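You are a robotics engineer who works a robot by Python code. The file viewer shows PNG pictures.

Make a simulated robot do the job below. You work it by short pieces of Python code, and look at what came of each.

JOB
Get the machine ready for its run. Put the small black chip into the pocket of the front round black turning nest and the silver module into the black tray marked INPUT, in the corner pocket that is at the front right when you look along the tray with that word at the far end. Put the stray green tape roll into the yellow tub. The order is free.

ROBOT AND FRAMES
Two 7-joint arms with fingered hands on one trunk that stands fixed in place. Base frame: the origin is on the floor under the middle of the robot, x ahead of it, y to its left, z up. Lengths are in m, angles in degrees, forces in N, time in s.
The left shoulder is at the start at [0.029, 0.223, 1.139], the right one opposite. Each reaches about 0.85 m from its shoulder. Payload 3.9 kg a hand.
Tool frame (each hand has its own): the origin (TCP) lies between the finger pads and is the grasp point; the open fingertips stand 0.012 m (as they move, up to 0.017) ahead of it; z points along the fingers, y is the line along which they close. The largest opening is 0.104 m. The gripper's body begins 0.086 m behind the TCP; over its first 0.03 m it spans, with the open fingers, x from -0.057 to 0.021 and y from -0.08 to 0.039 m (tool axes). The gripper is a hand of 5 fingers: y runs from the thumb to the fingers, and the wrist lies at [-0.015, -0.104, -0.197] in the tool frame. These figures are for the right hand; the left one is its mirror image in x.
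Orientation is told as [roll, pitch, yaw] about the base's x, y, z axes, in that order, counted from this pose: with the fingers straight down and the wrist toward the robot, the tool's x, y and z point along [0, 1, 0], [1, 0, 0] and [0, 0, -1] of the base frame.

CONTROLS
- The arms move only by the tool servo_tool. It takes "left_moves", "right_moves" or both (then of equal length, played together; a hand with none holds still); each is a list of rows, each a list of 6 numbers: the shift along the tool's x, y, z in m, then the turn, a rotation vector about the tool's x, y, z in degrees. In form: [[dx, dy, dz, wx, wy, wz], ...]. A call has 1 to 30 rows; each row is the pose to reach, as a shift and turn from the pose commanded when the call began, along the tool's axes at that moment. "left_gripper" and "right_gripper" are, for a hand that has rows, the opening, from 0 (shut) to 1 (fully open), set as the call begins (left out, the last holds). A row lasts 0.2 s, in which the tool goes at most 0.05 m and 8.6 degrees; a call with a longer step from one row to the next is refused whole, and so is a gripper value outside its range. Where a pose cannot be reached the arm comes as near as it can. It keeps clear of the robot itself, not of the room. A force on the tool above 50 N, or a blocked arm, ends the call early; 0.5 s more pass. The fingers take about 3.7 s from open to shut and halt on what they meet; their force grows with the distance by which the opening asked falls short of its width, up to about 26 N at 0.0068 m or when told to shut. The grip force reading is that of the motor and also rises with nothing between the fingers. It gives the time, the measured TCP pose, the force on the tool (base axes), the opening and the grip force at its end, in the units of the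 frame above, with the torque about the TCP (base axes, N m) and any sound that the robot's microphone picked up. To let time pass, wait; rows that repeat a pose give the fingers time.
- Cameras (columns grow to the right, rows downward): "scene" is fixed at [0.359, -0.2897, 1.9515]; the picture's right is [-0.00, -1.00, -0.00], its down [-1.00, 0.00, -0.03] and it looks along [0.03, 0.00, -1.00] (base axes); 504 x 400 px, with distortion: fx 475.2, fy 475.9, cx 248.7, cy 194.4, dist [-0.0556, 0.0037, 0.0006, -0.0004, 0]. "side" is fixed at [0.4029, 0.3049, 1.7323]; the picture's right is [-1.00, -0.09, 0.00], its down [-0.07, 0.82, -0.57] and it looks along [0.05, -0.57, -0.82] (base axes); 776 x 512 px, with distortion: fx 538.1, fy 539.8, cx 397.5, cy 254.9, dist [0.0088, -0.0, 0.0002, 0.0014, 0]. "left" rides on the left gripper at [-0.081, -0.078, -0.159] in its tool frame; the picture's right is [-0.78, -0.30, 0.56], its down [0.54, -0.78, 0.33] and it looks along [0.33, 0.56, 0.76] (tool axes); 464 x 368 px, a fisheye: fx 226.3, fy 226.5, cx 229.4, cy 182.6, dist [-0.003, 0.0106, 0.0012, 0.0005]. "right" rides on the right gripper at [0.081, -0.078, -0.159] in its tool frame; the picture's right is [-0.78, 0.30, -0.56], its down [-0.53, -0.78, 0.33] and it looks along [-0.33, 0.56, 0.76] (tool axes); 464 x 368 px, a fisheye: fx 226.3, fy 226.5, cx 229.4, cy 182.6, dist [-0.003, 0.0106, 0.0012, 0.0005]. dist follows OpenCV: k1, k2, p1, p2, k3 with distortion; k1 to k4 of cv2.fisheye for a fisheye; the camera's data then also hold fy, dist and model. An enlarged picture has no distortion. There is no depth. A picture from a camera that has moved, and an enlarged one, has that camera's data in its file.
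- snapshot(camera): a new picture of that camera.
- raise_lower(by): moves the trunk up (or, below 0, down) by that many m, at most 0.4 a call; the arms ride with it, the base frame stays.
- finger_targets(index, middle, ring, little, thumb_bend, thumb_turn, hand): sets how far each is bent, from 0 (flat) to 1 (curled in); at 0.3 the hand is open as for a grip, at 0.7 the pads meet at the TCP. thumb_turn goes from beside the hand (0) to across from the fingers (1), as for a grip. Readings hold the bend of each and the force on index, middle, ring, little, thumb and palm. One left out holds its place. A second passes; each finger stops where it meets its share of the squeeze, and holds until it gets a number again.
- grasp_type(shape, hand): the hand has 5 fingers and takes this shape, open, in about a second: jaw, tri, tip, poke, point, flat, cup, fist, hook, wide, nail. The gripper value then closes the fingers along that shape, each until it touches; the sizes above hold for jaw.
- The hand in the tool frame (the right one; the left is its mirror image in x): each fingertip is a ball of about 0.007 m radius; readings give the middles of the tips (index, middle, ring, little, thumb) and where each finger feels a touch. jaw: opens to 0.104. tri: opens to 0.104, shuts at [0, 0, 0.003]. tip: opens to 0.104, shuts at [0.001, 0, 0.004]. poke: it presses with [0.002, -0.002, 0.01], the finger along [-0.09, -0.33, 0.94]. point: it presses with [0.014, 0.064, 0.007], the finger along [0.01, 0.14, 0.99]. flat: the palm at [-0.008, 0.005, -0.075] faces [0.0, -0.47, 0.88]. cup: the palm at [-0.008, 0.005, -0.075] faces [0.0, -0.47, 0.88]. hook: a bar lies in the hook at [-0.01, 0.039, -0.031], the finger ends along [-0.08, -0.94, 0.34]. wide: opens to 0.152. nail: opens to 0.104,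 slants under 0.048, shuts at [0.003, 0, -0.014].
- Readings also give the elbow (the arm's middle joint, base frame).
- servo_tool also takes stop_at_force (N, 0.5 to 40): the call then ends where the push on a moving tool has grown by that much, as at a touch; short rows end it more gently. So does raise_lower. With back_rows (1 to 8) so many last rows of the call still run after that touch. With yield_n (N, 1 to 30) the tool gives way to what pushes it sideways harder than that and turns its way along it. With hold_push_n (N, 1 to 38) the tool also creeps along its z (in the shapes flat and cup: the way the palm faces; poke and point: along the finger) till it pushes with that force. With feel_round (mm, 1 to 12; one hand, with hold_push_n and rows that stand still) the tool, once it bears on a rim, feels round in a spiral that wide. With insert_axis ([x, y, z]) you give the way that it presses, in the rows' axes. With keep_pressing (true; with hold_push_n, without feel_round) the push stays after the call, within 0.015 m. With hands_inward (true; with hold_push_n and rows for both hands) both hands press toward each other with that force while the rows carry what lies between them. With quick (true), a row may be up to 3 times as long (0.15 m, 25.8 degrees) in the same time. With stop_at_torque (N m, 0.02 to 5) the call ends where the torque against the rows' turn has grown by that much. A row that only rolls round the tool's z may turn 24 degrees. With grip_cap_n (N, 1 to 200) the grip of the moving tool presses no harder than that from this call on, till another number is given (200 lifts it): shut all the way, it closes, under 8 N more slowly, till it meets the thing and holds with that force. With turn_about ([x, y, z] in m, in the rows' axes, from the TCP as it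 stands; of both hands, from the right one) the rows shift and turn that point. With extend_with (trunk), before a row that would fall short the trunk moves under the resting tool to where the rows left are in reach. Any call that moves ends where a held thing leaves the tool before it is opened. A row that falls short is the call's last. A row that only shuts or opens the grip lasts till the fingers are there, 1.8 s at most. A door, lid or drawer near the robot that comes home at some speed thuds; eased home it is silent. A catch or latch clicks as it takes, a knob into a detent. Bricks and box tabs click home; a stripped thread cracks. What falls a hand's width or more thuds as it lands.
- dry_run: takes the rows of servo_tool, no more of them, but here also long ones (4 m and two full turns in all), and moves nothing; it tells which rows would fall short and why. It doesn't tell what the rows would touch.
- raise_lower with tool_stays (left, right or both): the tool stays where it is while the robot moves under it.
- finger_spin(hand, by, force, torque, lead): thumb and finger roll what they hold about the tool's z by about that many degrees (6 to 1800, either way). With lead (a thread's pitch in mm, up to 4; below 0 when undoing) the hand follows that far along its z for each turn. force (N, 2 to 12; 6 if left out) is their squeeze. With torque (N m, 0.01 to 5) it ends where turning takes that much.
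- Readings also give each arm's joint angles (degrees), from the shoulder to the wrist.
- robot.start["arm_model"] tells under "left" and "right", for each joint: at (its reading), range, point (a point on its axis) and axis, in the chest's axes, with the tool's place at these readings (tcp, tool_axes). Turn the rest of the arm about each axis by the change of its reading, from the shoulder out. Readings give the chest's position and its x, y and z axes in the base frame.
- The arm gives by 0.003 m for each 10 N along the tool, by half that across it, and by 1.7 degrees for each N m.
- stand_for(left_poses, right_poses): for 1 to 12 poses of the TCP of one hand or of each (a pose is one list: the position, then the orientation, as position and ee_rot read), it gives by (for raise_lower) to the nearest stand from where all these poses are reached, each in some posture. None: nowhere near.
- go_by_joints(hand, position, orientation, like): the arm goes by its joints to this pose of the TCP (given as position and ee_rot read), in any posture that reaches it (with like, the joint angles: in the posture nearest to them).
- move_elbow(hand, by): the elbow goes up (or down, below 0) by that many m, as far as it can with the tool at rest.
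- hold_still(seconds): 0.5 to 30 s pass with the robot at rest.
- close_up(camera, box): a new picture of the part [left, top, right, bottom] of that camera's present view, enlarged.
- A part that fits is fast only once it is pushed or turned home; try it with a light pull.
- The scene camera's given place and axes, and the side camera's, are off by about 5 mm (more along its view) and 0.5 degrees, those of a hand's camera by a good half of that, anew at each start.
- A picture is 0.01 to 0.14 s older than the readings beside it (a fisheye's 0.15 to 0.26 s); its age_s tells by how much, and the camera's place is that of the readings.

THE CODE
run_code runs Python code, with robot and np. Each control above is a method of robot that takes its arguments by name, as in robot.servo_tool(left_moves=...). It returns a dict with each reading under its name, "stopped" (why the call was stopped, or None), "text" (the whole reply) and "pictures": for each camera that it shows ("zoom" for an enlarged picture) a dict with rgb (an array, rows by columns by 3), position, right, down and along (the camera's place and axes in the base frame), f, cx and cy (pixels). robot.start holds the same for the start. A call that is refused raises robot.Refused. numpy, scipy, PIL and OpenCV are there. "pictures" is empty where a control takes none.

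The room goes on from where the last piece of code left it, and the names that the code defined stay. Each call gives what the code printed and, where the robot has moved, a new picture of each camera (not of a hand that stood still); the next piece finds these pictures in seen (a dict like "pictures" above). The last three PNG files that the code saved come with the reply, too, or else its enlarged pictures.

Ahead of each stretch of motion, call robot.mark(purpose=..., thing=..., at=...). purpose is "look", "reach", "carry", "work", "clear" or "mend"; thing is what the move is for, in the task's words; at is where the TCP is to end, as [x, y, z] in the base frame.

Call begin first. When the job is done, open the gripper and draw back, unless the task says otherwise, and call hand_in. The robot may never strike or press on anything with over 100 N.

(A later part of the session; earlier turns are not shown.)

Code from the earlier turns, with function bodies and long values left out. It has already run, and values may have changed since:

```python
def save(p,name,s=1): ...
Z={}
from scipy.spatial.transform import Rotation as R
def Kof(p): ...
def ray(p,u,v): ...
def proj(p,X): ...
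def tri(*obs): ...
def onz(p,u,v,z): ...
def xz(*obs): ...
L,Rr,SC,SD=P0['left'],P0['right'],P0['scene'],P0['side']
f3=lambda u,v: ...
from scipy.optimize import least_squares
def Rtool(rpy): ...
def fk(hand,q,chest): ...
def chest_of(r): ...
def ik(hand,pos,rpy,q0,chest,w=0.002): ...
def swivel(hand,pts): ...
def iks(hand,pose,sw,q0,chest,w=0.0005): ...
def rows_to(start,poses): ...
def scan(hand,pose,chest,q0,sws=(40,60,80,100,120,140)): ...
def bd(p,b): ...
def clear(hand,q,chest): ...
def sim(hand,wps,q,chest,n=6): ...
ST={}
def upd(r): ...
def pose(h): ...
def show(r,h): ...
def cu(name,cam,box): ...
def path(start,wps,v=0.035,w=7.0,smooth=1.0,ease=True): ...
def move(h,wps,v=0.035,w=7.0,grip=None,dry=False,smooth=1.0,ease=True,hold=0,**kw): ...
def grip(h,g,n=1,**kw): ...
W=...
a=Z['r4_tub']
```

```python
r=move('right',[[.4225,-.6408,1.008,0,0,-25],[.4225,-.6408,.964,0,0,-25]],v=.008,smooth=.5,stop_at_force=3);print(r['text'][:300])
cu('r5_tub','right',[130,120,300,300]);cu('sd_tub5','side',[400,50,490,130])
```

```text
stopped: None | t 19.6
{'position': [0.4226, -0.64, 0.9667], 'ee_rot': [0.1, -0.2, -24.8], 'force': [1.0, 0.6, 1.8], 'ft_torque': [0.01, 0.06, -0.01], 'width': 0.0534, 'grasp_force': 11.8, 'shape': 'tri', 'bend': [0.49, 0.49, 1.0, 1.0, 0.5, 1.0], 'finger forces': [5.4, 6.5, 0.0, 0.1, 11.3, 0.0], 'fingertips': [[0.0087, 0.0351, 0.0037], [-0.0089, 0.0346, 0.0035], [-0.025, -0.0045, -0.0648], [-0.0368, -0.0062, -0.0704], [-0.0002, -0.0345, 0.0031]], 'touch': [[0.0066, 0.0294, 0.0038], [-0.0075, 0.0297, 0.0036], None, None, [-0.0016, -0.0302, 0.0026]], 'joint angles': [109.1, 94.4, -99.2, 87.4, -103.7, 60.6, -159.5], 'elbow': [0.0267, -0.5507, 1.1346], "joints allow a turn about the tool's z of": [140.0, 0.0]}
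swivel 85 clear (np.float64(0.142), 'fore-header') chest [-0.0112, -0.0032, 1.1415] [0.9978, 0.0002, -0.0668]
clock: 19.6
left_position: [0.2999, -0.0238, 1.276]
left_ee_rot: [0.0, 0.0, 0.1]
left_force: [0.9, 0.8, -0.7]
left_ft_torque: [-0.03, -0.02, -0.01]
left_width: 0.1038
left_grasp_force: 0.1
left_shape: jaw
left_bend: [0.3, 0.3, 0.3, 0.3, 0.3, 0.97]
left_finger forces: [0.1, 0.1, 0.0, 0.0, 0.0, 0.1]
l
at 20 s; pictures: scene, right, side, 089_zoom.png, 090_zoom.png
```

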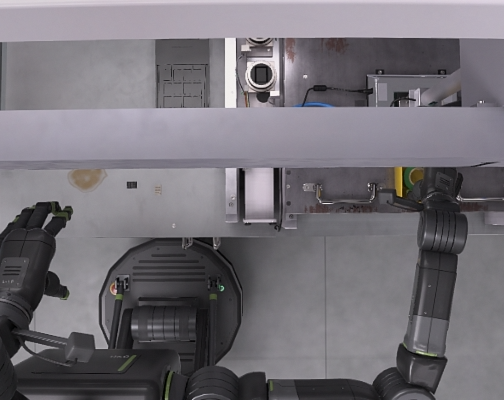

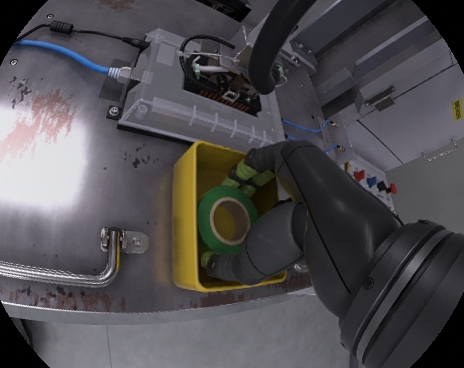

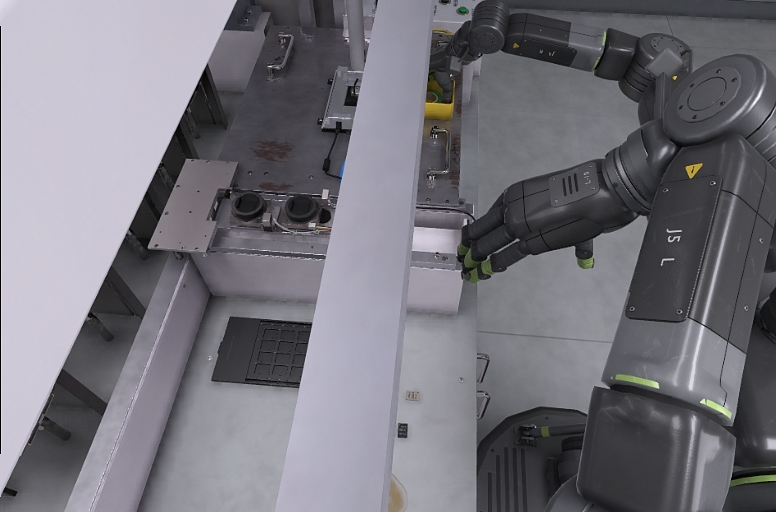

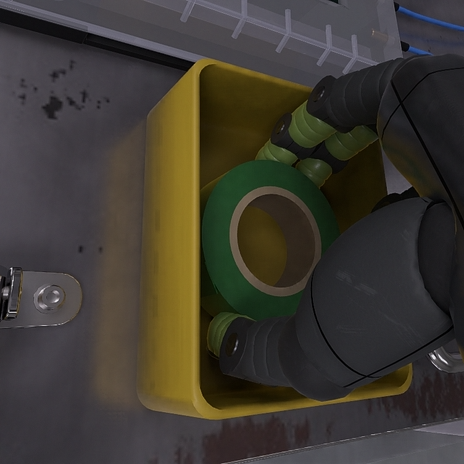

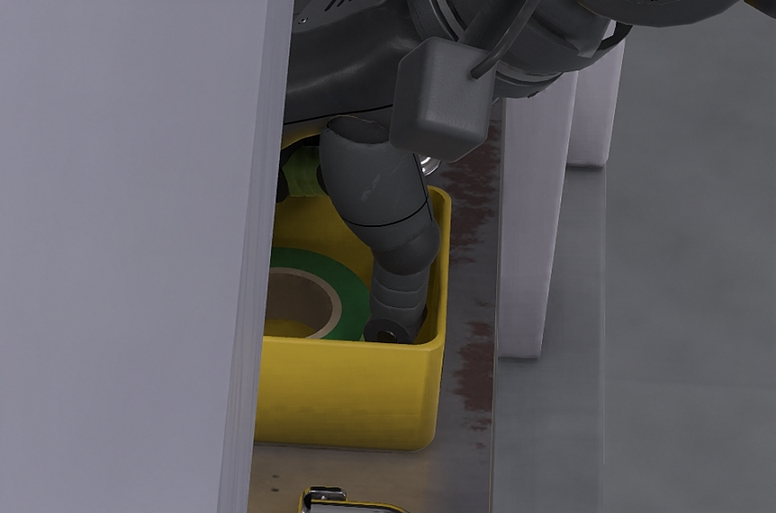

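```python
robot.mark(purpose='clear',thing='green tape roll',at=[.42,-.625,1.035])
r=grip('right',0.61)
r=move('right',[[.4226,-.64,1.015,0,0,-25],[.42,-.625,1.035,0,0,-25]],v=.025,smooth=.4)
cu('r6_tub','right',[130,140,290,300])
W=[[.415,-.5,1.035,0,0,-22],[.41,-.17,1.02,0,0,-5],[.419,.0,.89,0,0,1.8],[.4195,.0065,.785,0,0,1.8]]
move('right',W,v=.042,dry=True)
sim('right',[pose('right')]+W+[[.4195,.0065,.745,0,0,1.8]],ST['right_joint angles'],chest_of(ST));
```

```text
stopped: None | t 20.8
{'position': [0.4232, -0.6399, 0.9649], 'ee_rot': [0.1, -0.1, -24.9], 'force': [-0.5, 0.8, 0.3], 'mean force': [-0.11, -0.02, 1.14], 'ft_torque': [0.0, -0.02, -0.02], 'width': 0.0635, 'grasp_force': 0.1, 'shape': 'tri', 'bend': [0.46, 0.45, 1.0, 1.0, 0.46, 1.0], 'finger forces': [0.0, 1.9, 0.0, 0.1, 0.9, 0.0], 'fingertips': [[0.0089, 0.0385, 0.0037], [-0.0095, 0.0407, 0.0049], [-0.025, -0.0045, -0.0648], [-0.0368, -0.0062, -0.0704], [-0.0003, -0.0395, 0.0036]], 'touch': [None, [-0.0079, 0.062, -0.029], None, None, [-0.0044, -0.0525, -0.0195]], 'joint angles': [109.0, 94.4, -99.3, 87.4, -103.8, 60.5, -159.4], 'elbow': [0.0267, -0.5507, 1.1346], "joints allow a turn about the tool's z of": [140.0, 0.0]}
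swivel 85 clear (np.float64(0.143), 'fore-header') chest [-0.0112, -0.0031, 1.1414] [0.9978, 0.0001, -0.0668]
stopped: None | t 22.4
{'position': [0.4194, -0.6247, 1.0357], 'ee_rot': [0.2, -0.3, -25.3], 'force': [0.4, 0.0, 0.2], 'ft_torque': [0.01, -0.02, 0.01], 'width': 0.0646, 'grasp_force': 0.1, 'shape': 'tri', 'bend': [0.46, 0.45, 0.95, 0.97, 0.45, 0.99], 'finger forces': [0.0, 0.1, 0.0, 0.0, 0.0, 0.1], 'fingertips': [[0.0089, 0.0385, 0.0037], [-0.0091, 0.0393, 0.0045], [-0.0253, -0.0064, -0.056], [-0.0369, -0.0086, -0.0637], [0.0006, -0.0392, 0.003]], 'joint angles': [112.6, 92.9, -90.5, 89.2, -104.6, 73.2, -158.8], 'elbow': [0.0345, -0.5517, 1.143], "joints allow a turn about the tool's z of": [130.0, -10.0]}
swivel 76 clear (np.float64(0.106), 'fore-header') chest [-0.0111, -0.0032, 1.1414] [0.9978, 0.0002, -0.0669]
20 every row is in reach
right fingertips at the last pose, as now bent (base frame): [[0.456, 0.015, 0.778], [0.457, -0.003, 0.778], [0.412, -0.02, 0.839], [0.411, -0.032, 0.846], [0.378, 0.004, 0.78]]
[  0.415  -0.5     1.035   0.      0.    -22.   ] [ 113.   93.  -90.  111. -108.   79. -140.] err 0.0 sw 78 [ 0.03 -0.55  1.14] (np.float64(0.107), 'fore-header')
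[ 0.41 -0.17  1.02  0.    0.   -5.  ] [ 110.   52.  -91.  133. -111.   89.  -95.] err 0.0 sw 93 [ 0.24 -0.47  1.2 ] (np.float64(0.114), 'fore-header')
[0.419 0.    0.89  0.    0.    1.8  ] [  95.   20. -101.  119. -131.   87.  -78.] err 0.0 sw 97 [ 0.34 -0.32  1.14] (np.float64(0.133), 'fore-header')
[0.42  0.006 0.785 0.    0.    1.8  ] [  84.   16. -110.  111. -145.   81.  -74.] err 0.0 sw 96 [ 0.34 -0.3   1.08] (np.float64(0.102), 'fore-channel')
[0.42  0.006 0.745 0.    0.    1.8  ] [  80.   15. -113.  107. -150.   78.  -73.] err 0.0 sw 96 [ 0.34 -0.29  1.05] (np.float64(0.075), 'fore-channel')
at 22 s; pictures: scene, right, side, 094_zoom.png
```

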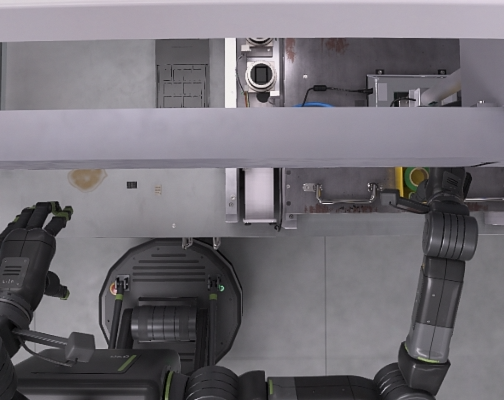

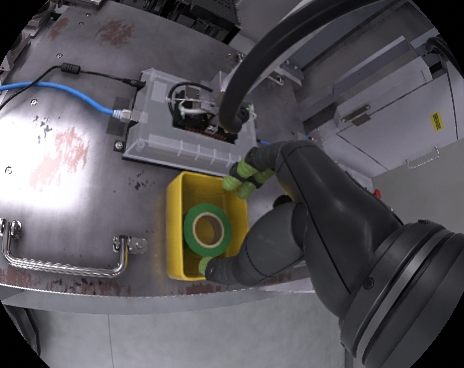

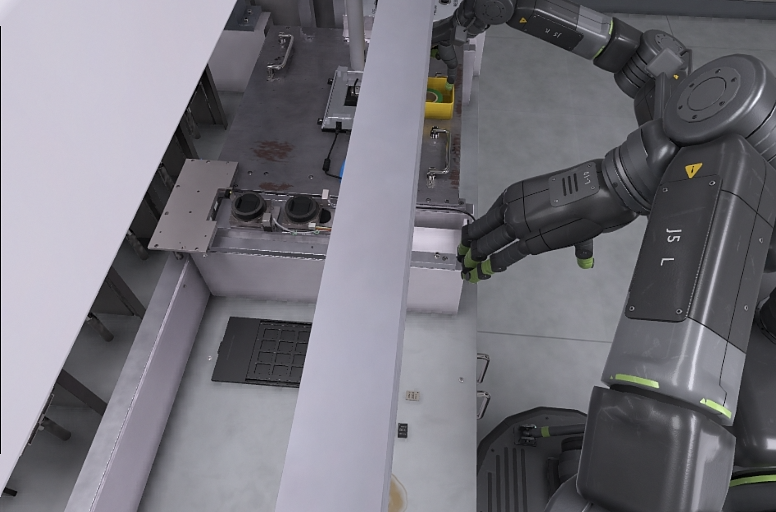

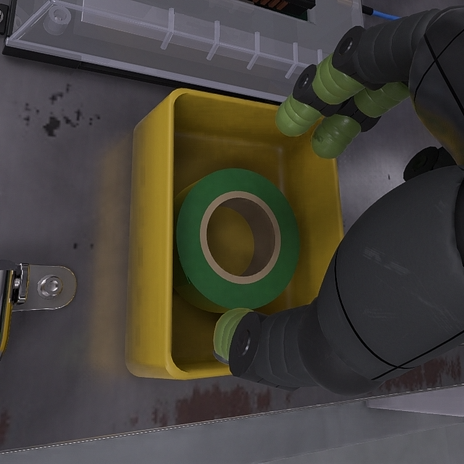

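```python
robot.mark(purpose='reach',thing='small black chip',at=[.4195,.0065,.748])
show(robot.grasp_type(shape='nail',hand='right'),'right')
W=[[.41,-.5,1.035,0,0,-22],[.41,-.17,1.02,0,0,-5],[.419,.0,.89,0,0,1.8],[.4195,.005,.775,0,0,1.8]]
r=move('right',W,v=.042,grip=0.28)
cu('r7_chip','right',[175,165,265,255]);cu('sd7','side',[365,385,445,465])
```

```text
stopped: None | t 23.3
{'position': [0.4192, -0.6245, 1.0355], 'ee_rot': [0.1, -0.3, -25.3], 'force': [1.0, -0.1, 0.7], 'ft_torque': [-0.03, 0.0, -0.01], 'width': 0.0914, 'grasp_force': 0.1, 'shape': 'nail', 'bend': [0.31, 0.9, 0.95, 0.96, 0.34, 0.98], 'finger forces': [0.0, 0.0, 0.0, 0.1, 0.0, 0.0], 'fingertips': [[-0.0001, 0.058, 0.0024], [-0.0087, -0.0039, -0.0423], [-0.0253, -0.0064, -0.056], [-0.0358, -0.008, -0.0624], [0.0, -0.0593, 0.0019]], 'joint angles': [112.6, 93.0, -90.5, 89.2, -104.6, 73.3, -158.8], 'elbow': [0.0345, -0.5517, 1.143]}
swivel 76 clear (np.float64(0.106), 'fore-header') chest [-0.0111, -0.0032, 1.1414] [0.9978, 0.0002, -0.0669]
stopped: None | t 28.7
{'position': [0.4184, 0.0025, 0.7743], 'ee_rot': [-0.3, 0.1, 1.6], 'force': [0.4, 0.0, 0.6], 'ft_torque': [0.0, 0.01, -0.01], 'width': 0.0304, 'grasp_force': 0.0, 'shape': 'nail', 'bend': [0.71, 0.93, 0.95, 0.96, 0.5, 1.0], 'finger forces': [0.0, 0.1, 0.1, 0.1, 0.0, 0.0], 'fingertips': [[0.0024, 0.0217, -0.0143], [-0.0087, -0.0051, -0.0474], [-0.025, -0.0076, -0.0542], [-0.0358, -0.008, -0.0624], [0.002, -0.0232, -0.0147]], 'joint angles': [85.0, 16.1, -112.6, 111.4, -145.2, 79.6, -71.6], 'elbow': [0.3456, -0.2972, 1.0791], "joints allow a turn about the tool's z of": [290.0, -70.0]}
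swivel 99 clear (np.float64(0.101), 'fore-channel') chest [-0.0094, 0.0001, 1.1392] [0.9976, 0.0, -0.0695]
at 29 s; pictures: scene, right, side, 099_zoom.png, 100_zoom.png
```

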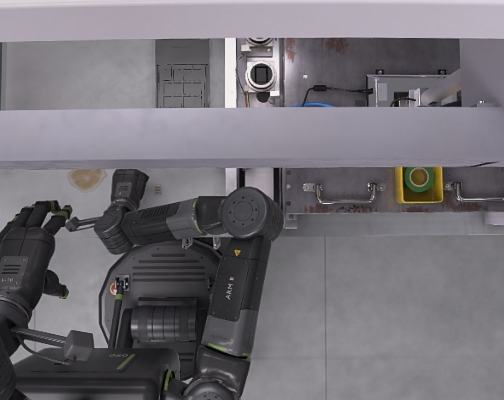

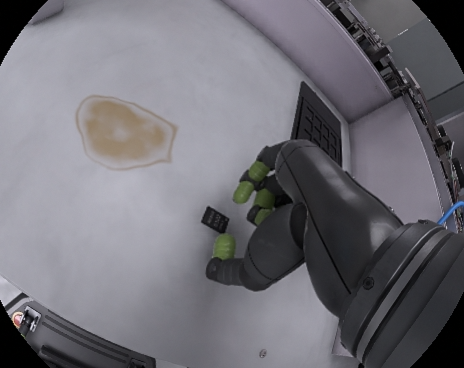

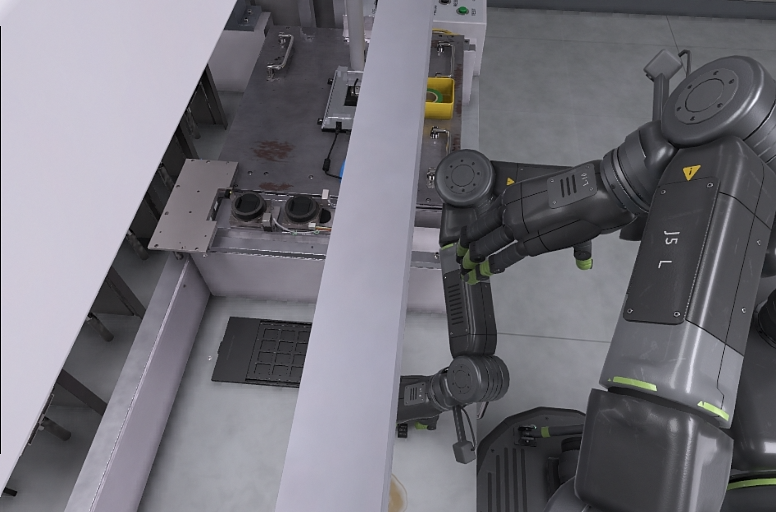

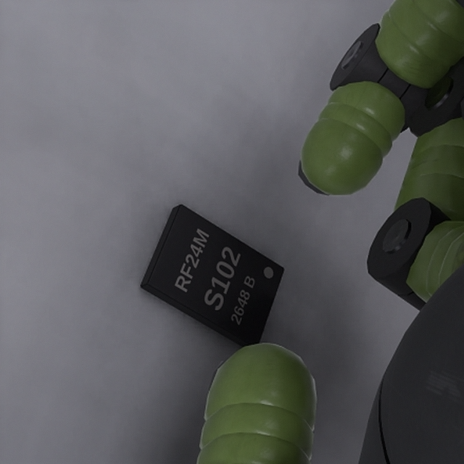

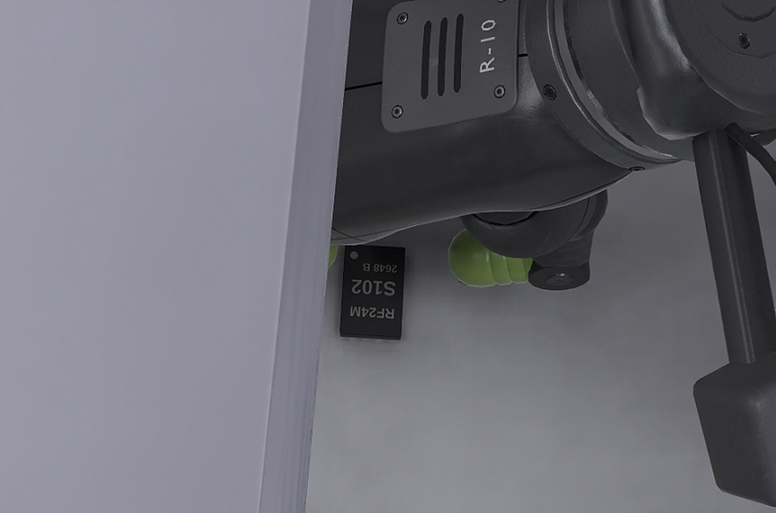

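```python
for k in Z:
    if 'cam' not in Z[k]:
        Z[k]=dict(Z[k]);Z[k]['cam']={'sc':'scene','sd':'side','l':'left','r':'right'}[k.split('_')[0]]
def blob(name,u,v,rad,bright):
    g=np.asarray(Z[name]['rgb']).astype(float).mean(2)
    for _ in range(3):
        yy,xx=np.mgrid[:g.shape[0],:g.shape[1]];d=np.hypot(xx-u,yy-v);m=d<=rad
        bg=np.median(g[(d>rad-1.5)&m]);fg=g[d<=1.5].mean()
        w=np.clip(((g-bg)/(fg-bg)-.3)/.4,0,1)*m;u,v=(w*xx).sum()/w.sum(),(w*yy).sum()/w.sum()
    return u,v
OBS=[]
def ob(pt,name,u,v,rad=None,s=0.8):
    if rad: 
        u2,v2=blob(name,u,v,rad,True)
        if np.hypot(u2-u,v2-v)<2: u,v,s=u2,v2,0.4
    OBS.append((pt,name,u,v,s))
for n,u,v,rad in [('sc_chip',301,159.5,11),('sd_cm',252,361.5,9),('r1_parts',166,161,4.5),('r2_chip',364.5,191,14),('r3_chip2',377,196.5,16),('r7_chip',268.5,272,9),('sd7',354,255.5,7)]: ob('cdot',n,u,v,rad)
for n,u,v,rad in [('sc_mod',161,272.5,8),('sd_cm',413,77,9),('r1_parts',280.5,259,4.5),('r2_mod',271,304,14),('l_tray',226,362,None)]: ob('mdot',n,u,v,rad)
for n,u,v in [('sc_parts',321,373),('sd_parts',557.5,184),('l_tray',310,419),('r1_parts',280,450)]: ob('screw',n,u,v,s=1.2)
for n,u,v in [('sc_tray',92.5,40),('sd_tray',80,426),('l_tray',60,120),('r1_tray',256.5,46),('r2_tray',139,24.5),('r3_tray',146,51.5)]: ob('tFL',n,u,v)
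for n,u,v in [('sc_tray',353.5,37),('sd_tray',186.5,65.5),('l_tray',146,55),('r1_tray',394,132.5),('r2_tray',361.5,200.5),('r3_tray',345.5,226),('r_nest',170,122.5)]: ob('tFR',n,u,v)
ob('tFL','r_nest',74,54)
for n,u,v in [('r1_parts',327.5,113.5),('r2_parts',189,110),('r3_grip',144,35),('l_tray',180,304)]: ob('tNL',n,u,v,s=1.5)
for n,(p,q) in {'nFL':((171.5,99.5),(231,292.5)),'nFR':((336.5,99),(271,143)),'nNR':((338.5,299),(505,158)),'nNL':((173.5,300.5),(470,309)),
 'sFL':((147,92),(215,312)),'sFR':((360,90),(266.5,119)),'sNR':((363,304),(517,134)),'sNL':((150.5,308),(475,328.5))}.items():
    ob(n,'sc_nest2',*p,s=1);ob(n,'sd_nest2',*q,s=1)
CAMS=['scene','side','left','right'];CAL={c:np.zeros(6) for c in CAMS};STP={}
def skey(p): return (p['cam'],)+tuple(np.round(p['position'],4))
def cor(p,cal=None,stp=None):
    c=(CAL if cal is None else cal)[p['cam']]+(STP if stp is None else stp).get(skey(p),0)
    M=np.array([p['right'],p['down'],p['along']]).T;M2=M@R.from_rotvec(np.radians(c[3:])).as_matrix()
    q=dict(p);q['position']=np.array(p['position'])+M@c[:3]*1e-3;q['right'],q['down'],q['along']=M2.T;return q
def projz(p,X):
    c=np.array([p['right'],p['down'],p['along']])@(X-p['position']);return np.array([p['f']*c[0]/c[2]+p['cx'],p['f']*c[1]/c[2]+p['cy']])
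EXTRA=[]
def bundle(verbose=True):
    global CAL,STP,PT
    names=sorted({o[0] for o in OBS});keys=sorted({skey(Z[o[1]]) for o in OBS if Z[o[1]]['cam'] in('left','right')})
    X0=np.array([tri(*[(Z[o[1]],o[2],o[3]) for o in OBS if o[0]==n])[0] for n in names])*1e3
    def un(x): return {c:x[6*i:6*i+6] for i,c in enumerate(CAMS)},{k:x[24+6*i:30+6*i] for i,k in enumerate(keys)},dict(zip(names,x[24+6*len(keys):].reshape(-1,3)*1e-3))
    def f(x):
        cal,stp,pt=un(x);pc={n:cor(Z[n],cal,stp) for n in {o[1] for o in OBS}}
        res=[(projz(pc[n],pt[p])-(u,v))/s for p,n,u,v,s in OBS]
        res+=[cal[c]/(np.array([4,4,7,.4,.4,.4]) if c in('scene','side') else np.array([2.5,2.5,3,.25,.25,.25])) for c in CAMS]
        res+=[stp[k]/np.array([.25,.25,.25,.05,.05,.05]) for k in keys]
        res+=[np.atleast_1d(e(cal,stp,pt)) for e in EXTRA]
        return np.concatenate(res)
    s=least_squares(f,np.r_[np.zeros(24+6*len(keys)),X0.ravel()],loss='soft_l1',f_scale=2,x_scale='jac');CAL,STP,PT=un(s.x)
    sd=np.sqrt(np.diag(np.linalg.inv(s.jac.T@s.jac)));a,_,b=un(sd)
    if verbose:
        for c in CAMS: print(c,CAL[c].round(2),'+-',a[c].round(2))
        for n in names: print(n,PT[n].round(4),(b[n]*1e3).round(1))
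        print('cost',s.cost,[(o[0],o[1],e.round(1)) for o,e in zip(OBS,s.fun[:2*len(OBS)].reshape(-1,2)) if np.abs(e).max()>2])
bundle()
def tool2base(ps,x): return ps[:3]+np.array(x)@Rtool(ps[3:]).T
tips=tool2base(pose('right'),np.array(ST['right_fingertips'])[[0,4]])
print(tips,proj(cor(Z['r7_chip']),tips),proj(Z['r7_chip'],tips),proj(cor(Z['sd7']),tips))
```

```text
scene [-0.1   1.06  1.68  0.51  0.08  0.28] +- [3.46 2.44 3.11 0.13 0.17 0.16]
side [-1.18  0.57  1.76  0.16 -0.37  0.27] +- [2.72 3.14 2.81 0.18 0.16 0.13]
left [-1.08 -1.37 -0.32  0.25 -0.17 -0.01] +- [2.2  2.18 2.16 0.18 0.19 0.18]
right [ 0.35 -5.67  3.86 -0.16  0.34 -0.38] +- [1.78 1.9  2.3  0.14 0.11 0.12]
cdot [ 0.4364 -0.0045  0.7566] [1.9 1.6 2.7]
mdot [ 0.4081 -0.0672  0.7565] [1.9 1.6 2.7]
nFL [ 0.6629 -0.3037  0.9771] [2.1 2.  2.6]
nFR [ 0.6628 -0.3317  0.9771] [2.2 2.1 2.6]
nNL [ 0.6286 -0.3039  0.9767] [2.1 2.  2.6]
nNR [ 0.6287 -0.3318  0.977 ] [2.1 2.  2.6]
sFL [ 0.6641 -0.2996  0.9776] [2.1 2.  2.6]
sFR [ 0.6642 -0.3357  0.9777] [2.2 2.1 2.6]
sNL [ 0.6271 -0.3     0.9773] [2.1 2.  2.6]
sNR [ 0.6276 -0.3359  0.9776] [2.1 2.  2.6]
screw [ 0.3272 -0.1019  0.7533] [1.8 1.6 3.1]
tFL [ 0.7994 -0.0552  0.7642] [2.5 2.2 2.8]
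tFR [ 0.8003 -0.1903  0.7651] [2.5 2.3 2.8]
tNL [ 0.4848 -0.058   0.7616] [2.2 1.8 3.2]
cost 45.50795694715332 []
[[0.44004733 0.00558047 0.78854934]
 [0.39517672 0.00392907 0.7890298 ]] [[334.24552225 186.02724984]
 [254.70170652 438.48403268]] [[339.25716969 153.59675675]
 [262.91794927 395.5986272 ]] [[336.75851036 253.27479811]
 [501.89992443 261.260203  ]]
at 29 s; pictures: none, as the robot has not moved
```

```python
def tipobs(name,X,u,v,s):
    X=np.array(X)
    def e(cal,stp,pt):
        p=Z[name];return (projz(cor(p,cal,{}),X)-(u,v))/s
    EXTRA.append(e)
tipobs('r7_chip',tips[0],342,154,2.5);tipobs('r7_chip',tips[1],262,397,2.5);tipobs('sd7',tips[1],476,258,4)
for n,cs in {'sc_chip':[(171.5,148),(319.5,143.5),(322.5,243.5),(174.5,248.5)],'r2_chip':[(160,120),(400,176.5),(356.5,311.5),(103.5,262)],'r3_chip2':[(138.5,107),(417,183.5),(369.5,335),(71,266)],'r7_chip':[(181,204),(284.5,267.5),None,(146,283.5)]}.items():
    for k,c in zip(('cFL','cFR','cNR','cNL'),cs):
        if c: ob(k,n,*c,s=1.2)
import inspect
SN=np.array([.7,.7,.7,.15,.15,.15])
def bundle(verbose=True):
    global CAL,STP,PT
    names=sorted({o[0] for o in OBS});keys=sorted({skey(Z[o[1]]) for o in OBS if Z[o[1]]['cam'] in('left','right')})
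    X0=np.array([tri(*[(Z[o[1]],o[2],o[3]) for o in OBS if o[0]==n])[0] for n in names])*1e3
    def un(x): return {c:x[6*i:6*i+6] for i,c in enumerate(CAMS)},{k:x[24+6*i:30+6*i] for i,k in enumerate(keys)},dict(zip(names,x[24+6*len(keys):].reshape(-1,3)*1e-3))
    def f(x):
        cal,stp,pt=un(x);pc={n:cor(Z[n],cal,stp) for n in {o[1] for o in OBS}}
        res=[(projz(pc[n],pt[p])-(u,v))/s for p,n,u,v,s in OBS]
        res+=[cal[c]/(np.array([4,4,7,.4,.4,.4]) if c in('scene','side') else np.array([2.,2.,2.5,.25,.25,.25])) for c in CAMS]
        res+=[stp[k]/SN for k in keys]
        res+=[np.atleast_1d(e(cal,stp,pt)) for e in EXTRA]
        return np.concatenate(res)
    s=least_squares(f,np.r_[np.zeros(24+6*len(keys)),X0.ravel()],loss='soft_l1',f_scale=2,x_scale='jac');CAL,STP,PT=un(s.x)
    sd=np.sqrt(np.diag(np.linalg.inv(s.jac.T@s.jac)));a,_,b=un(sd)
    if verbose:
        for c in CAMS: print(c,CAL[c].round(2),'+-',a[c].round(2))
        for k in keys: print(k[0],np.array(k[1:]),STP[k].round(2))
        for n in names: print(n,PT[n].round(4),(b[n]*1e3).round(1))
        print('cost',s.cost,[(o[0],o[1],e.round(1)) for o,e in zip(OBS,s.fun[:2*len(OBS)].reshape(-1,2)) if np.abs(e).max()>2],[np.round(e(CAL,STP,PT),1) for e in EXTRA])
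bundle()
cc=np.mean([PT[k] for k in('cFL','cFR','cNR','cNL')],0);print('chip',cc,np.linalg.norm(PT['cFL']-PT['cFR']),np.linalg.norm(PT['cFL']-PT['cNL']))
a=cor(Z['r7_chip'],CAL,{})
for z in (.754,.756,.758):
    c=[onz(a,*p,z) for p in [(181,204),(284.5,267.5),(146,283.5)]];print(z,(c[1]+c[2])/2,np.linalg.norm(c[0]-c[1]),np.linalg.norm(c[0]-c[2]),np.degrees(np.arctan2(*(c[0]-c[1])[[1,0]]))-90)
```

```text
scene [-0.35  1.2   2.16  0.2   0.04  0.22] +- [3.44 2.49 3.35 0.13 0.17 0.16]
side [ 0.46  0.19  1.87  0.08 -0.14  0.04] +- [2.52 3.07 2.72 0.17 0.15 0.14]
left [-0.31  0.63 -1.75 -0.01 -0.06  0.06] +- [1.8  1.77 1.99 0.17 0.17 0.19]
right [-0.5  -0.38  1.67 -0.17  0.07 -0.38] +- [0.54 0.62 1.39 0.15 0.14 0.16]
left [ 0.2229 -0.1049  1.4337] [-0.04  0.08 -0.13 -0.   -0.02  0.02]
right [ 0.2505 -0.2069  1.4298] [ 0.13  0.14 -0.01 -0.09  0.08 -0.  ]
right [ 0.3266 -0.0579  1.1893] [-0.21 -0.09  1.18 -0.06  0.02 -0.05]
right [0.337  0.0809 0.9325] [-0.69 -0.2   0.    0.03 -0.11  0.03]
right [0.362  0.0006 0.9692] [ 1.41 -1.23 -2.28  0.1   0.02 -0.03]
right [ 0.3638 -0.0018  0.9276] [-0.2   1.28  0.49 -0.03  0.05 -0.05]
cFL [0.4313 0.018  0.7572] [0.8 0.8 1.8]
cFR [ 0.4322 -0.0069  0.7572] [0.8 0.9 1.7]
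cNL [0.4145 0.0175 0.7568] [0.8 0.8 1.8]
cNR [ 0.4152 -0.0075  0.7573] [0.8 0.9 1.8]
cdot [ 0.4294 -0.0038  0.7573] [0.8 0.8 1.7]
mdot [ 0.4012 -0.0665  0.7574] [0.7 0.9 1.7]
nFL [ 0.6571 -0.3025  0.9762] [1.4 1.6 1.6]
nFR [ 0.6571 -0.3304  0.9762] [1.5 1.7 1.6]
nNL [ 0.6229 -0.3027  0.976 ] [1.4 1.6 1.6]
nNR [ 0.623  -0.3306  0.9763] [1.4 1.7 1.6]
sFL [ 0.6583 -0.2984  0.9767] [1.4 1.6 1.6]
sFR [ 0.6584 -0.3344  0.9767] [1.5 1.7 1.6]
sNL [ 0.6214 -0.2988  0.9766] [1.4 1.6 1.6]
sNR [ 0.6219 -0.3347  0.9769] [1.4 1.7 1.6]
screw [ 0.3205 -0.1011  0.7547] [0.8 1.1 2.2]
tFL [ 0.7919 -0.054   0.7632] [1.7 1.4 2. ]
tFR [ 0.793  -0.1889  0.7636] [1.8 1.6 2. ]
tNL [ 0.4781 -0.057   0.761 ] [1.3 1.1 2.4]
cost 22.48334429519152 [] [array([-0.5, -0.2]), array([0.3, 0.2]), array([ 0.2, -0.1])]
chip [0.42328751 0.0052819  0.75711438] 0.02490156710068223 0.0168540975974756
0.754 [0.4252 0.0028 0.754 ] 0.02531975513309716 0.017402586014727838 2.2634770788358196
0.756 [0.4242 0.0037 0.756 ] 0.025019992006393606 0.017201162751395608 2.2906100426385336
0.758 [0.4233  0.00455 0.758  ] 0.024724481794367297 0.016901183390520345 2.5499490129601554
at 29 s; pictures: none, as the robot has not moved
```

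```python
r=move('right',[[.4241,.002,.7515,0,0,2.1]],v=.012)
cu('r8_chip','right',[195,170,270,245]);cu('sd8','side',[365,395,445,465])
```

```text
stopped: None | t 29.8
{'position': [0.4246, 0.0036, 0.7533], 'ee_rot': [0.3, 0.2, 2.1], 'force': [-0.2, 0.1, -0.1], 'ft_torque': [0.01, 0.02, -0.01], 'width': 0.0304, 'grasp_force': 0.0, 'shape': 'nail', 'bend': [0.71, 0.93, 0.95, 0.96, 0.5, 1.0], 'finger forces': [0.1, 0.0, 0.0, 0.0, 0.1, 0.0], 'fingertips': [[0.0024, 0.0217, -0.0143], [-0.0087, -0.0051, -0.0474], [-0.025, -0.0076, -0.0542], [-0.0358, -0.008, -0.0624], [0.002, -0.0232, -0.0147]], 'joint angles': [82.8, 15.8, -114.0, 108.2, -147.7, 76.4, -71.7], 'elbow': [0.3448, -0.2959, 1.0678], "joints allow a turn about the tool's z of": [320.0, -70.0]}
swivel 99 clear (np.float64(0.086), 'fore-channel') chest [-0.0094, -0.0, 1.1392] [0.9976, 0.0, -0.0695]
at 30 s; pictures: scene, right, side, 103_zoom.png, 104_zoom.png
```

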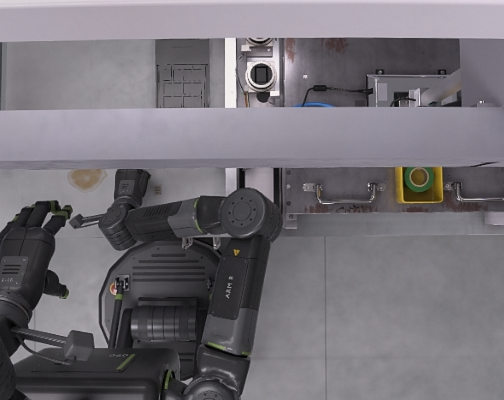

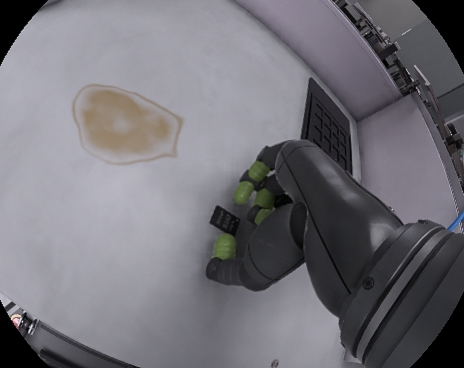

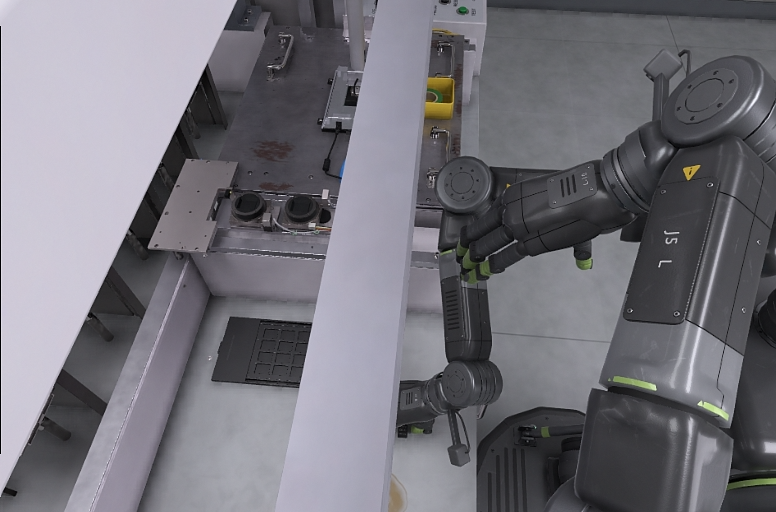

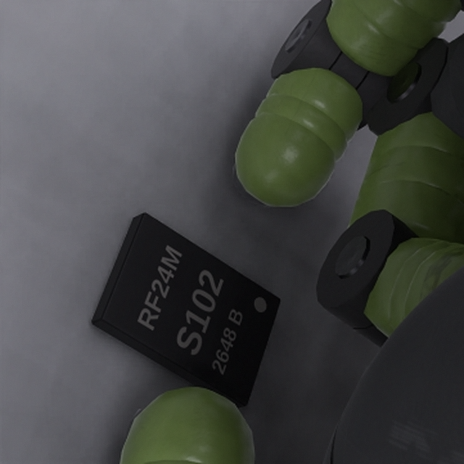

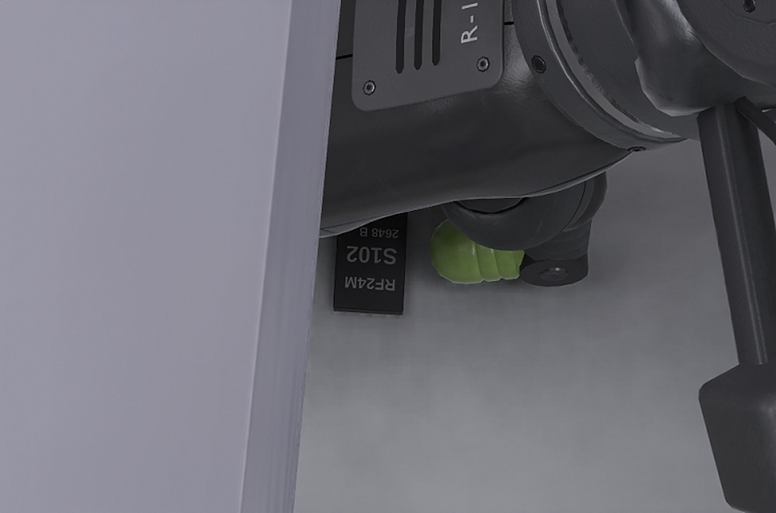

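```python
a=cor(Z['r8_chip'],CAL,{})
for z in (.755,.757,.759):
    c=[onz(a,*p,z) for p in [(146,211.5),(281.5,299),(246.5,406),(100,318.5)]];print(z,np.mean(c,0),np.linalg.norm(c[0]-c[1]),np.linalg.norm(c[0]-c[3]),np.degrees(np.arctan2(*(c[0]-c[1]+c[3]-c[2])[[1,0]]))-90)
tips=tool2base(pose('right'),np.array(ST['right_fingertips'])[[0,4]]);print(tips,tips.mean(0),proj(cor(Z['sd8']),tips))
```

```text
0.755 [0.424225 0.00535  0.755   ] 0.024812899870833315 0.017200290695217908 1.9473063725608597
0.757 [0.4232   0.006325 0.757   ] 0.024509997960016235 0.017000294115102847 1.8588454667486332
0.759 [0.42215 0.0073  0.759  ] 0.02431316515799619 0.016801190434013874 2.1124112702291313
[[0.44625002 0.00672053 0.76753654]
 [0.40139657 0.00467347 0.76809116]] [0.4238233  0.005697   0.76781385] [[276.01000153 241.53333085]
 [461.17177645 249.31528207]]
at 30 s; pictures: none, as the robot has not moved
```

```python
r=robot.servo_tool(right_moves=[[0]*6]*6,hold_push_n=3);show(r,'right')
if r['right_position'][2]>0.741 and max(r['right_force'][2],r.get('right_mean force',[0,0,0])[2])>1.0:
    r=grip('right',0.0,n=8,grip_cap_n=5,hold_push_n=3)
cu('r9_chip','right',[195,170,270,245]);cu('sd9','side',[365,395,445,465])
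```

```text
stopped: None | t 31.4
{'position': [0.4241, 0.0043, 0.7463], 'ee_rot': [0.3, 0.0, 2.1], 'force': [0.9, 0.1, 4.8], 'mean force': [0.24, 0.0, 1.93], 'ft_torque': [0.05, -0.05, 0.0], 'width': 0.0295, 'grasp_force': 0.0, 'shape': 'nail', 'bend': [0.71, 0.93, 0.95, 0.96, 0.5, 1.0], 'finger forces': [4.6, 0.1, 0.0, 0.0, 0.0, 0.0], 'fingertips': [[0.0024, 0.0202, -0.014], [-0.0087, -0.0051, -0.0474], [-0.025, -0.0076, -0.0542], [-0.0358, -0.008, -0.0624], [0.002, -0.0232, -0.0147]], 'touch': [[0.0056, 0.0167, -0.0062], None, None, None, None], 'joint angles': [82.3, 15.6, -114.3, 107.8, -148.4, 76.2, -71.4], 'elbow': [0.3417, -0.2946, 1.0652], "joints allow a turn about the tool's z of": [320.0, -80.0]}
swivel 99 clear (np.float64(0.084), 'fore-channel') chest [-0.0097, 0.0001, 1.1393] [0.9976, 0.0, -0.0692]
stopped: None | t 34.2
{'position': [0.4238, 0.0041, 0.7466], 'ee_rot': [0.3, 0.0, 2.2], 'force': [0.4, -0.1, 3.8], 'mean force': [-0.03, -0.53, 3.29], 'ft_torque': [0.02, -0.02, -0.02], 'width': 0.0122, 'grasp_force': 4.9, 'shape': 'nail', 'bend': [0.74, 1.0, 1.0, 1.0, 0.5, 1.0], 'finger forces': [7.5, 0.1, 0.0, 0.0, 6.5, 0.0], 'fingertips': [[0.0028, 0.0126, -0.0138], [-0.0092, -0.0027, -0.057], [-0.0253, -0.0048, -0.0638], [-0.0368, -0.0053, -0.0689], [0.0032, -0.0149, -0.0147]], 'touch': [[0.0013, 0.0091, -0.0078], None, None, None, [0.0002, -0.0097, -0.0077]], 'joint angles': [82.4, 15.6, -114.2, 107.8, -148.2, 76.2, -71.5], 'elbow': [0.3417, -0.2946, 1.0652], "joints allow a turn about the tool's z of": [320.0, -80.0]}
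swivel 99 clear (np.float64(0.084), 'fore-channel') chest [-0.0097, -0.0, 1.1392] [0.9976, 0.0, -0.0692]
at 34 s; pictures: scene, right, side, 108_zoom.png, 109_zoom.png
```

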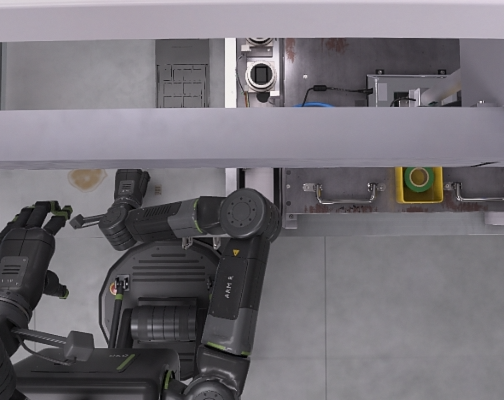

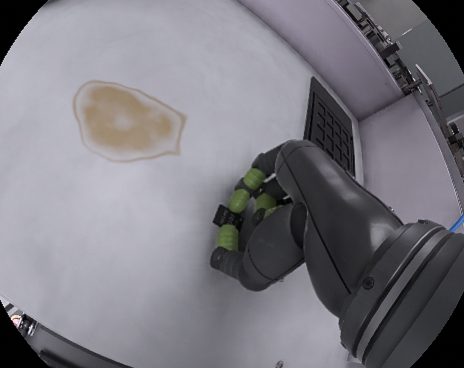

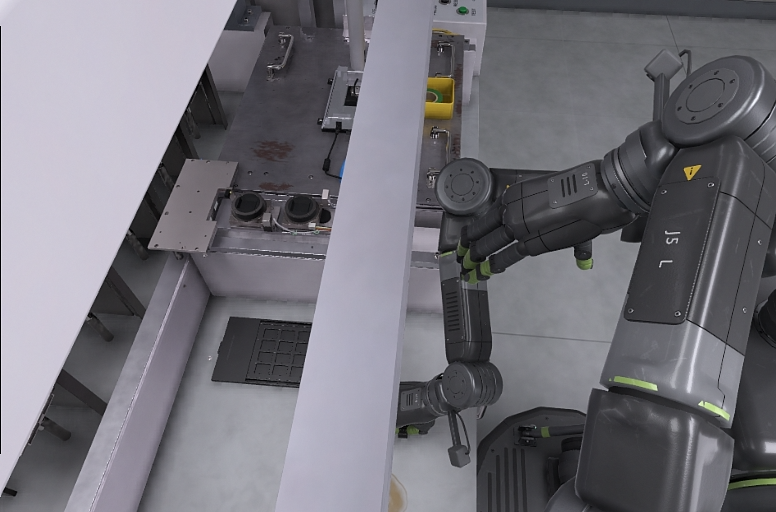

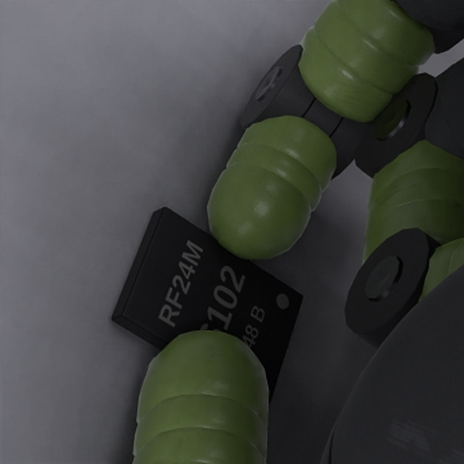

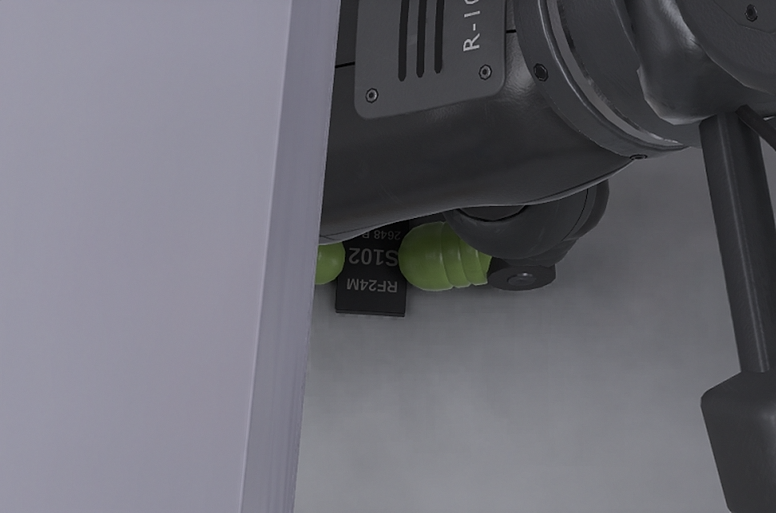

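```python
robot.mark(purpose='carry',thing='small black chip',at=[.637,-.316,.969])
r=robot.servo_tool(right_moves=[[0,0,-.008*i,0,0,0] for i in range(1,6)]);show(r,'right')
cu('r10_chip','right',[195,170,270,245]);cu('sd10','side',[365,395,445,465])
W=[[.435,0,.86,0,0,-3],[.5,-.05,.96,0,0,-30],[.6,-.17,1.0,0,0,-62],[.637,-.3,.995,0,0,-87],[.637,-.316,.988,0,0,-89.6]]
move('right',W,v=.03,w=6,dry=True)
sim('right',[pose('right')]+W+[[.637,-.316,.967,0,0,-89.6]],ST['right_joint angles'],chest_of(ST));
```

```text
stopped: None | t 35.6
{'position': [0.4234, 0.0035, 0.7882], 'ee_rot': [0.1, 0.2, 2.1], 'force': [0.2, 0.1, 0.1], 'ft_torque': [-0.01, -0.01, 0.0], 'width': 0.0118, 'grasp_force': 5.2, 'shape': 'nail', 'bend': [0.74, 1.0, 1.0, 1.0, 0.5, 1.0], 'finger forces': [5.3, 0.1, 0.0, 0.0, 5.0, 0.1], 'fingertips': [[0.0025, 0.0126, -0.0129], [-0.0092, -0.0027, -0.057], [-0.0253, -0.0048, -0.0638], [-0.0368, -0.0053, -0.0689], [0.0032, -0.0149, -0.0147]], 'touch': [[-0.0013, 0.0059, -0.0082], None, None, None, [-0.001, -0.0099, -0.0078]], 'joint angles': [86.6, 16.9, -111.5, 112.0, -143.5, 78.9, -72.9], 'elbow': [0.3447, -0.2993, 1.0897], "joints allow a turn about the tool's z of": [290.0, -70.0]}
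swivel 99 clear (np.float64(0.111), 'fore-channel') chest [-0.0095, 0.0001, 1.1392] [0.9976, 0.0, -0.0695]
19 every row is in reach
right fingertips at the last pose, as now bent (base frame): [[0.642, -0.328, 1.0], [0.63, -0.312, 1.044], [0.614, -0.311, 1.051], [0.602, -0.31, 1.056], [0.642, -0.3, 1.002]]
[ 0.435  0.     0.86   0.     0.    -3.   ] [  94.   18. -105.  114. -133.   85.  -74.] err 0.0 sw 99 [ 0.35 -0.3   1.13] (np.float64(0.119), 'fore-channel')
[  0.5   -0.05   0.96   0.     0.   -30.  ] [ 102.   19.  -96.  102. -117.  100.  -69.] err 0.0 sw 98 [ 0.34 -0.31  1.18] (np.float64(0.104), 'fore-header')
[  0.6   -0.17   1.     0.     0.   -62.  ] [ 104.   20.  -96.   74. -114.  105.  -70.] err 0.0 sw 98 [ 0.34 -0.31  1.19] (np.float64(0.073), 'fore-header')
[  0.637  -0.3     0.995   0.      0.    -87.   ] [ 103.   21.  -98.   50. -115.  106.  -70.] err 0.0 sw 98 [ 0.34 -0.32  1.18] (np.float64(0.075), 'fore-header')
[  0.637  -0.316   0.988   0.      0.    -89.6  ] [ 102.   22.  -98.   48. -115.  106.  -70.] err 0.0 sw 98 [ 0.34 -0.32  1.18] (np.float64(0.083), 'fore-header')
[  0.637  -0.316   0.967   0.      0.    -89.6  ] [ 100.   22.  -99.   48. -116.  104.  -69.] err 0.0 sw 98 [ 0.34 -0.33  1.17] (np.float64(0.09), 'fore-header')
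at 36 s; pictures: scene, right, side, 112_zoom.png, 113_zoom.png
```

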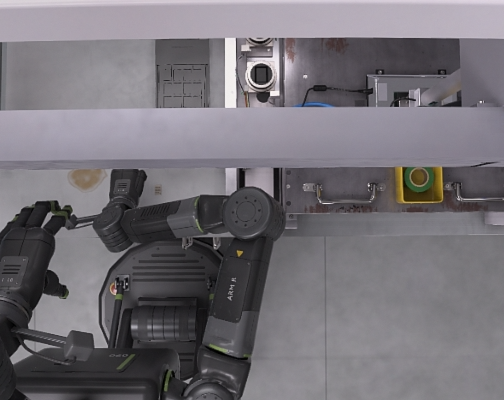

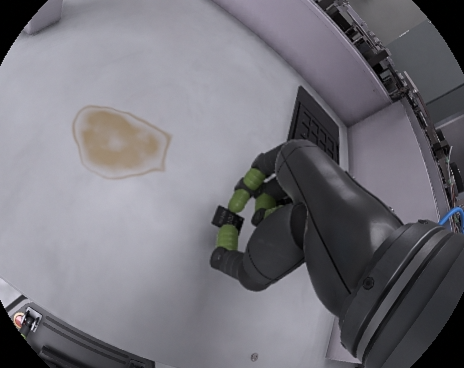

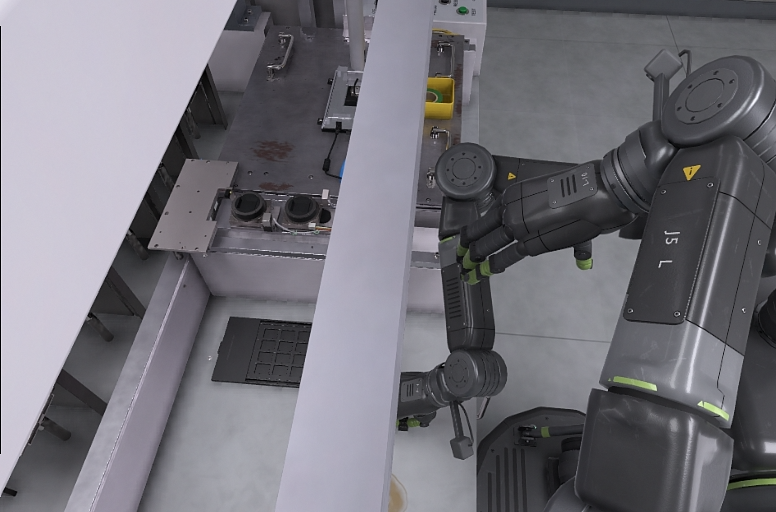

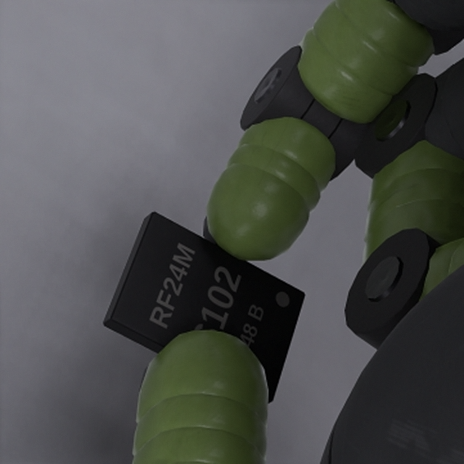

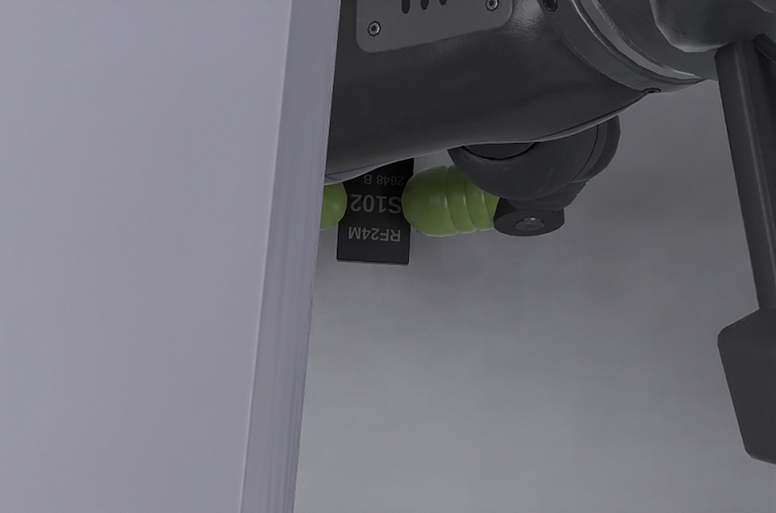

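```python
def fitpose(obs,x0,prior=None):
    # obs: (picture,model point,u,v,sigma); x = centre(3), euler xyz deg
    def f(x):
        Rm=R.from_euler('xyz',x[3:],degrees=True).as_matrix()
        r=[(projz(p,x[:3]+Rm@np.array(m))-(u,v))/s for p,m,u,v,s in obs]
        if prior is not None: r.append((x-x0)/prior)
        return np.concatenate(r)
    s=least_squares(f,x0,x_scale=[.001]*3+[1]*3);return s.x,s.fun
a=cor(Z['r10_chip'],CAL,{});b=cor(Z['sd10'])
CM={'FL':(.0085,.0125,0),'FR':(.0085,-.0125,0),'NR':(-.0085,-.0125,0),'NL':(-.0085,.0125,0),'dot':(.0058,-.0093,0)}
x,e=fitpose([(a,CM['FL'],154,211,1),(a,CM['FR'],305.5,293,1),(a,CM['NR'],273,403,2),(a,CM['NL'],110,319,1.5),(a,CM['dot'],283,298.5,.7),(b,CM['FL'],337,260,2),(b,CM['NL'],409,263,2)],np.array([.423,.006,.798,0,0,2]))
ps=pose('right');print(x.round(4),e.round(1),'in tool',(Rtool(ps[3:]).T@(x[:3]-ps[:3])).round(4))
W=[[.435,0,.86,0,0,-3],[.51,-.05,.945,0,0,-30],[.62,-.16,.99,0,0,-64],[.637,-.26,.993,0,0,-84],[.637,-.316,.988,0,0,-89.6]]
r=move('right',W,v=.03,w=6)
cu('r11_chip','right',[175,165,275,265]);cu('sd11','side',[255,165,345,245])
```

```text
[ 0.4223  0.0054  0.7959 -9.4827 -0.2544  1.9214] [ 0.2  0.1  1.2 -0.6 -0.2 -0.6  0.7  0.2 -1.   0.6 -0.1  0.4 -0.   1.1] in tool [ 0.002  -0.0011 -0.0077]
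stopped: None | t 40.9
{'position': [0.6397, -0.3156, 0.9873], 'ee_rot': [0.0, 0.0, -89.2], 'force': [-0.8, 0.1, 1.0], 'ft_torque': [0.0, 0.0, 0.02], 'width': 0.0107, 'grasp_force': 4.7, 'shape': 'nail', 'bend': [0.74, 1.0, 1.0, 1.0, 0.5, 1.0], 'finger forces': [5.3, 0.0, 0.1, 0.1, 5.3, 0.0], 'fingertips': [[0.0024, 0.0123, -0.0145], [-0.0092, -0.0027, -0.057], [-0.0253, -0.0048, -0.0638], [-0.0368, -0.0053, -0.0689], [0.0019, -0.0158, -0.0143]], 'touch': [[-0.0012, 0.007, -0.0078], None, None, None, [-0.0016, -0.0103, -0.0076]], 'joint angles': [102.2, 21.2, -99.1, 47.2, -114.7, 105.2, -70.3], 'elbow': [0.3413, -0.3238, 1.1771], "joints allow a turn about the tool's z of": [20.0, -100.0]}
swivel 99 clear (np.float64(0.086), 'fore-header') chest [-0.0083, -0.0013, 1.1397] [0.9975, 0.0001, -0.0702]
at 41 s; pictures: scene, right, side, 117_zoom.png, 118_zoom.png
```

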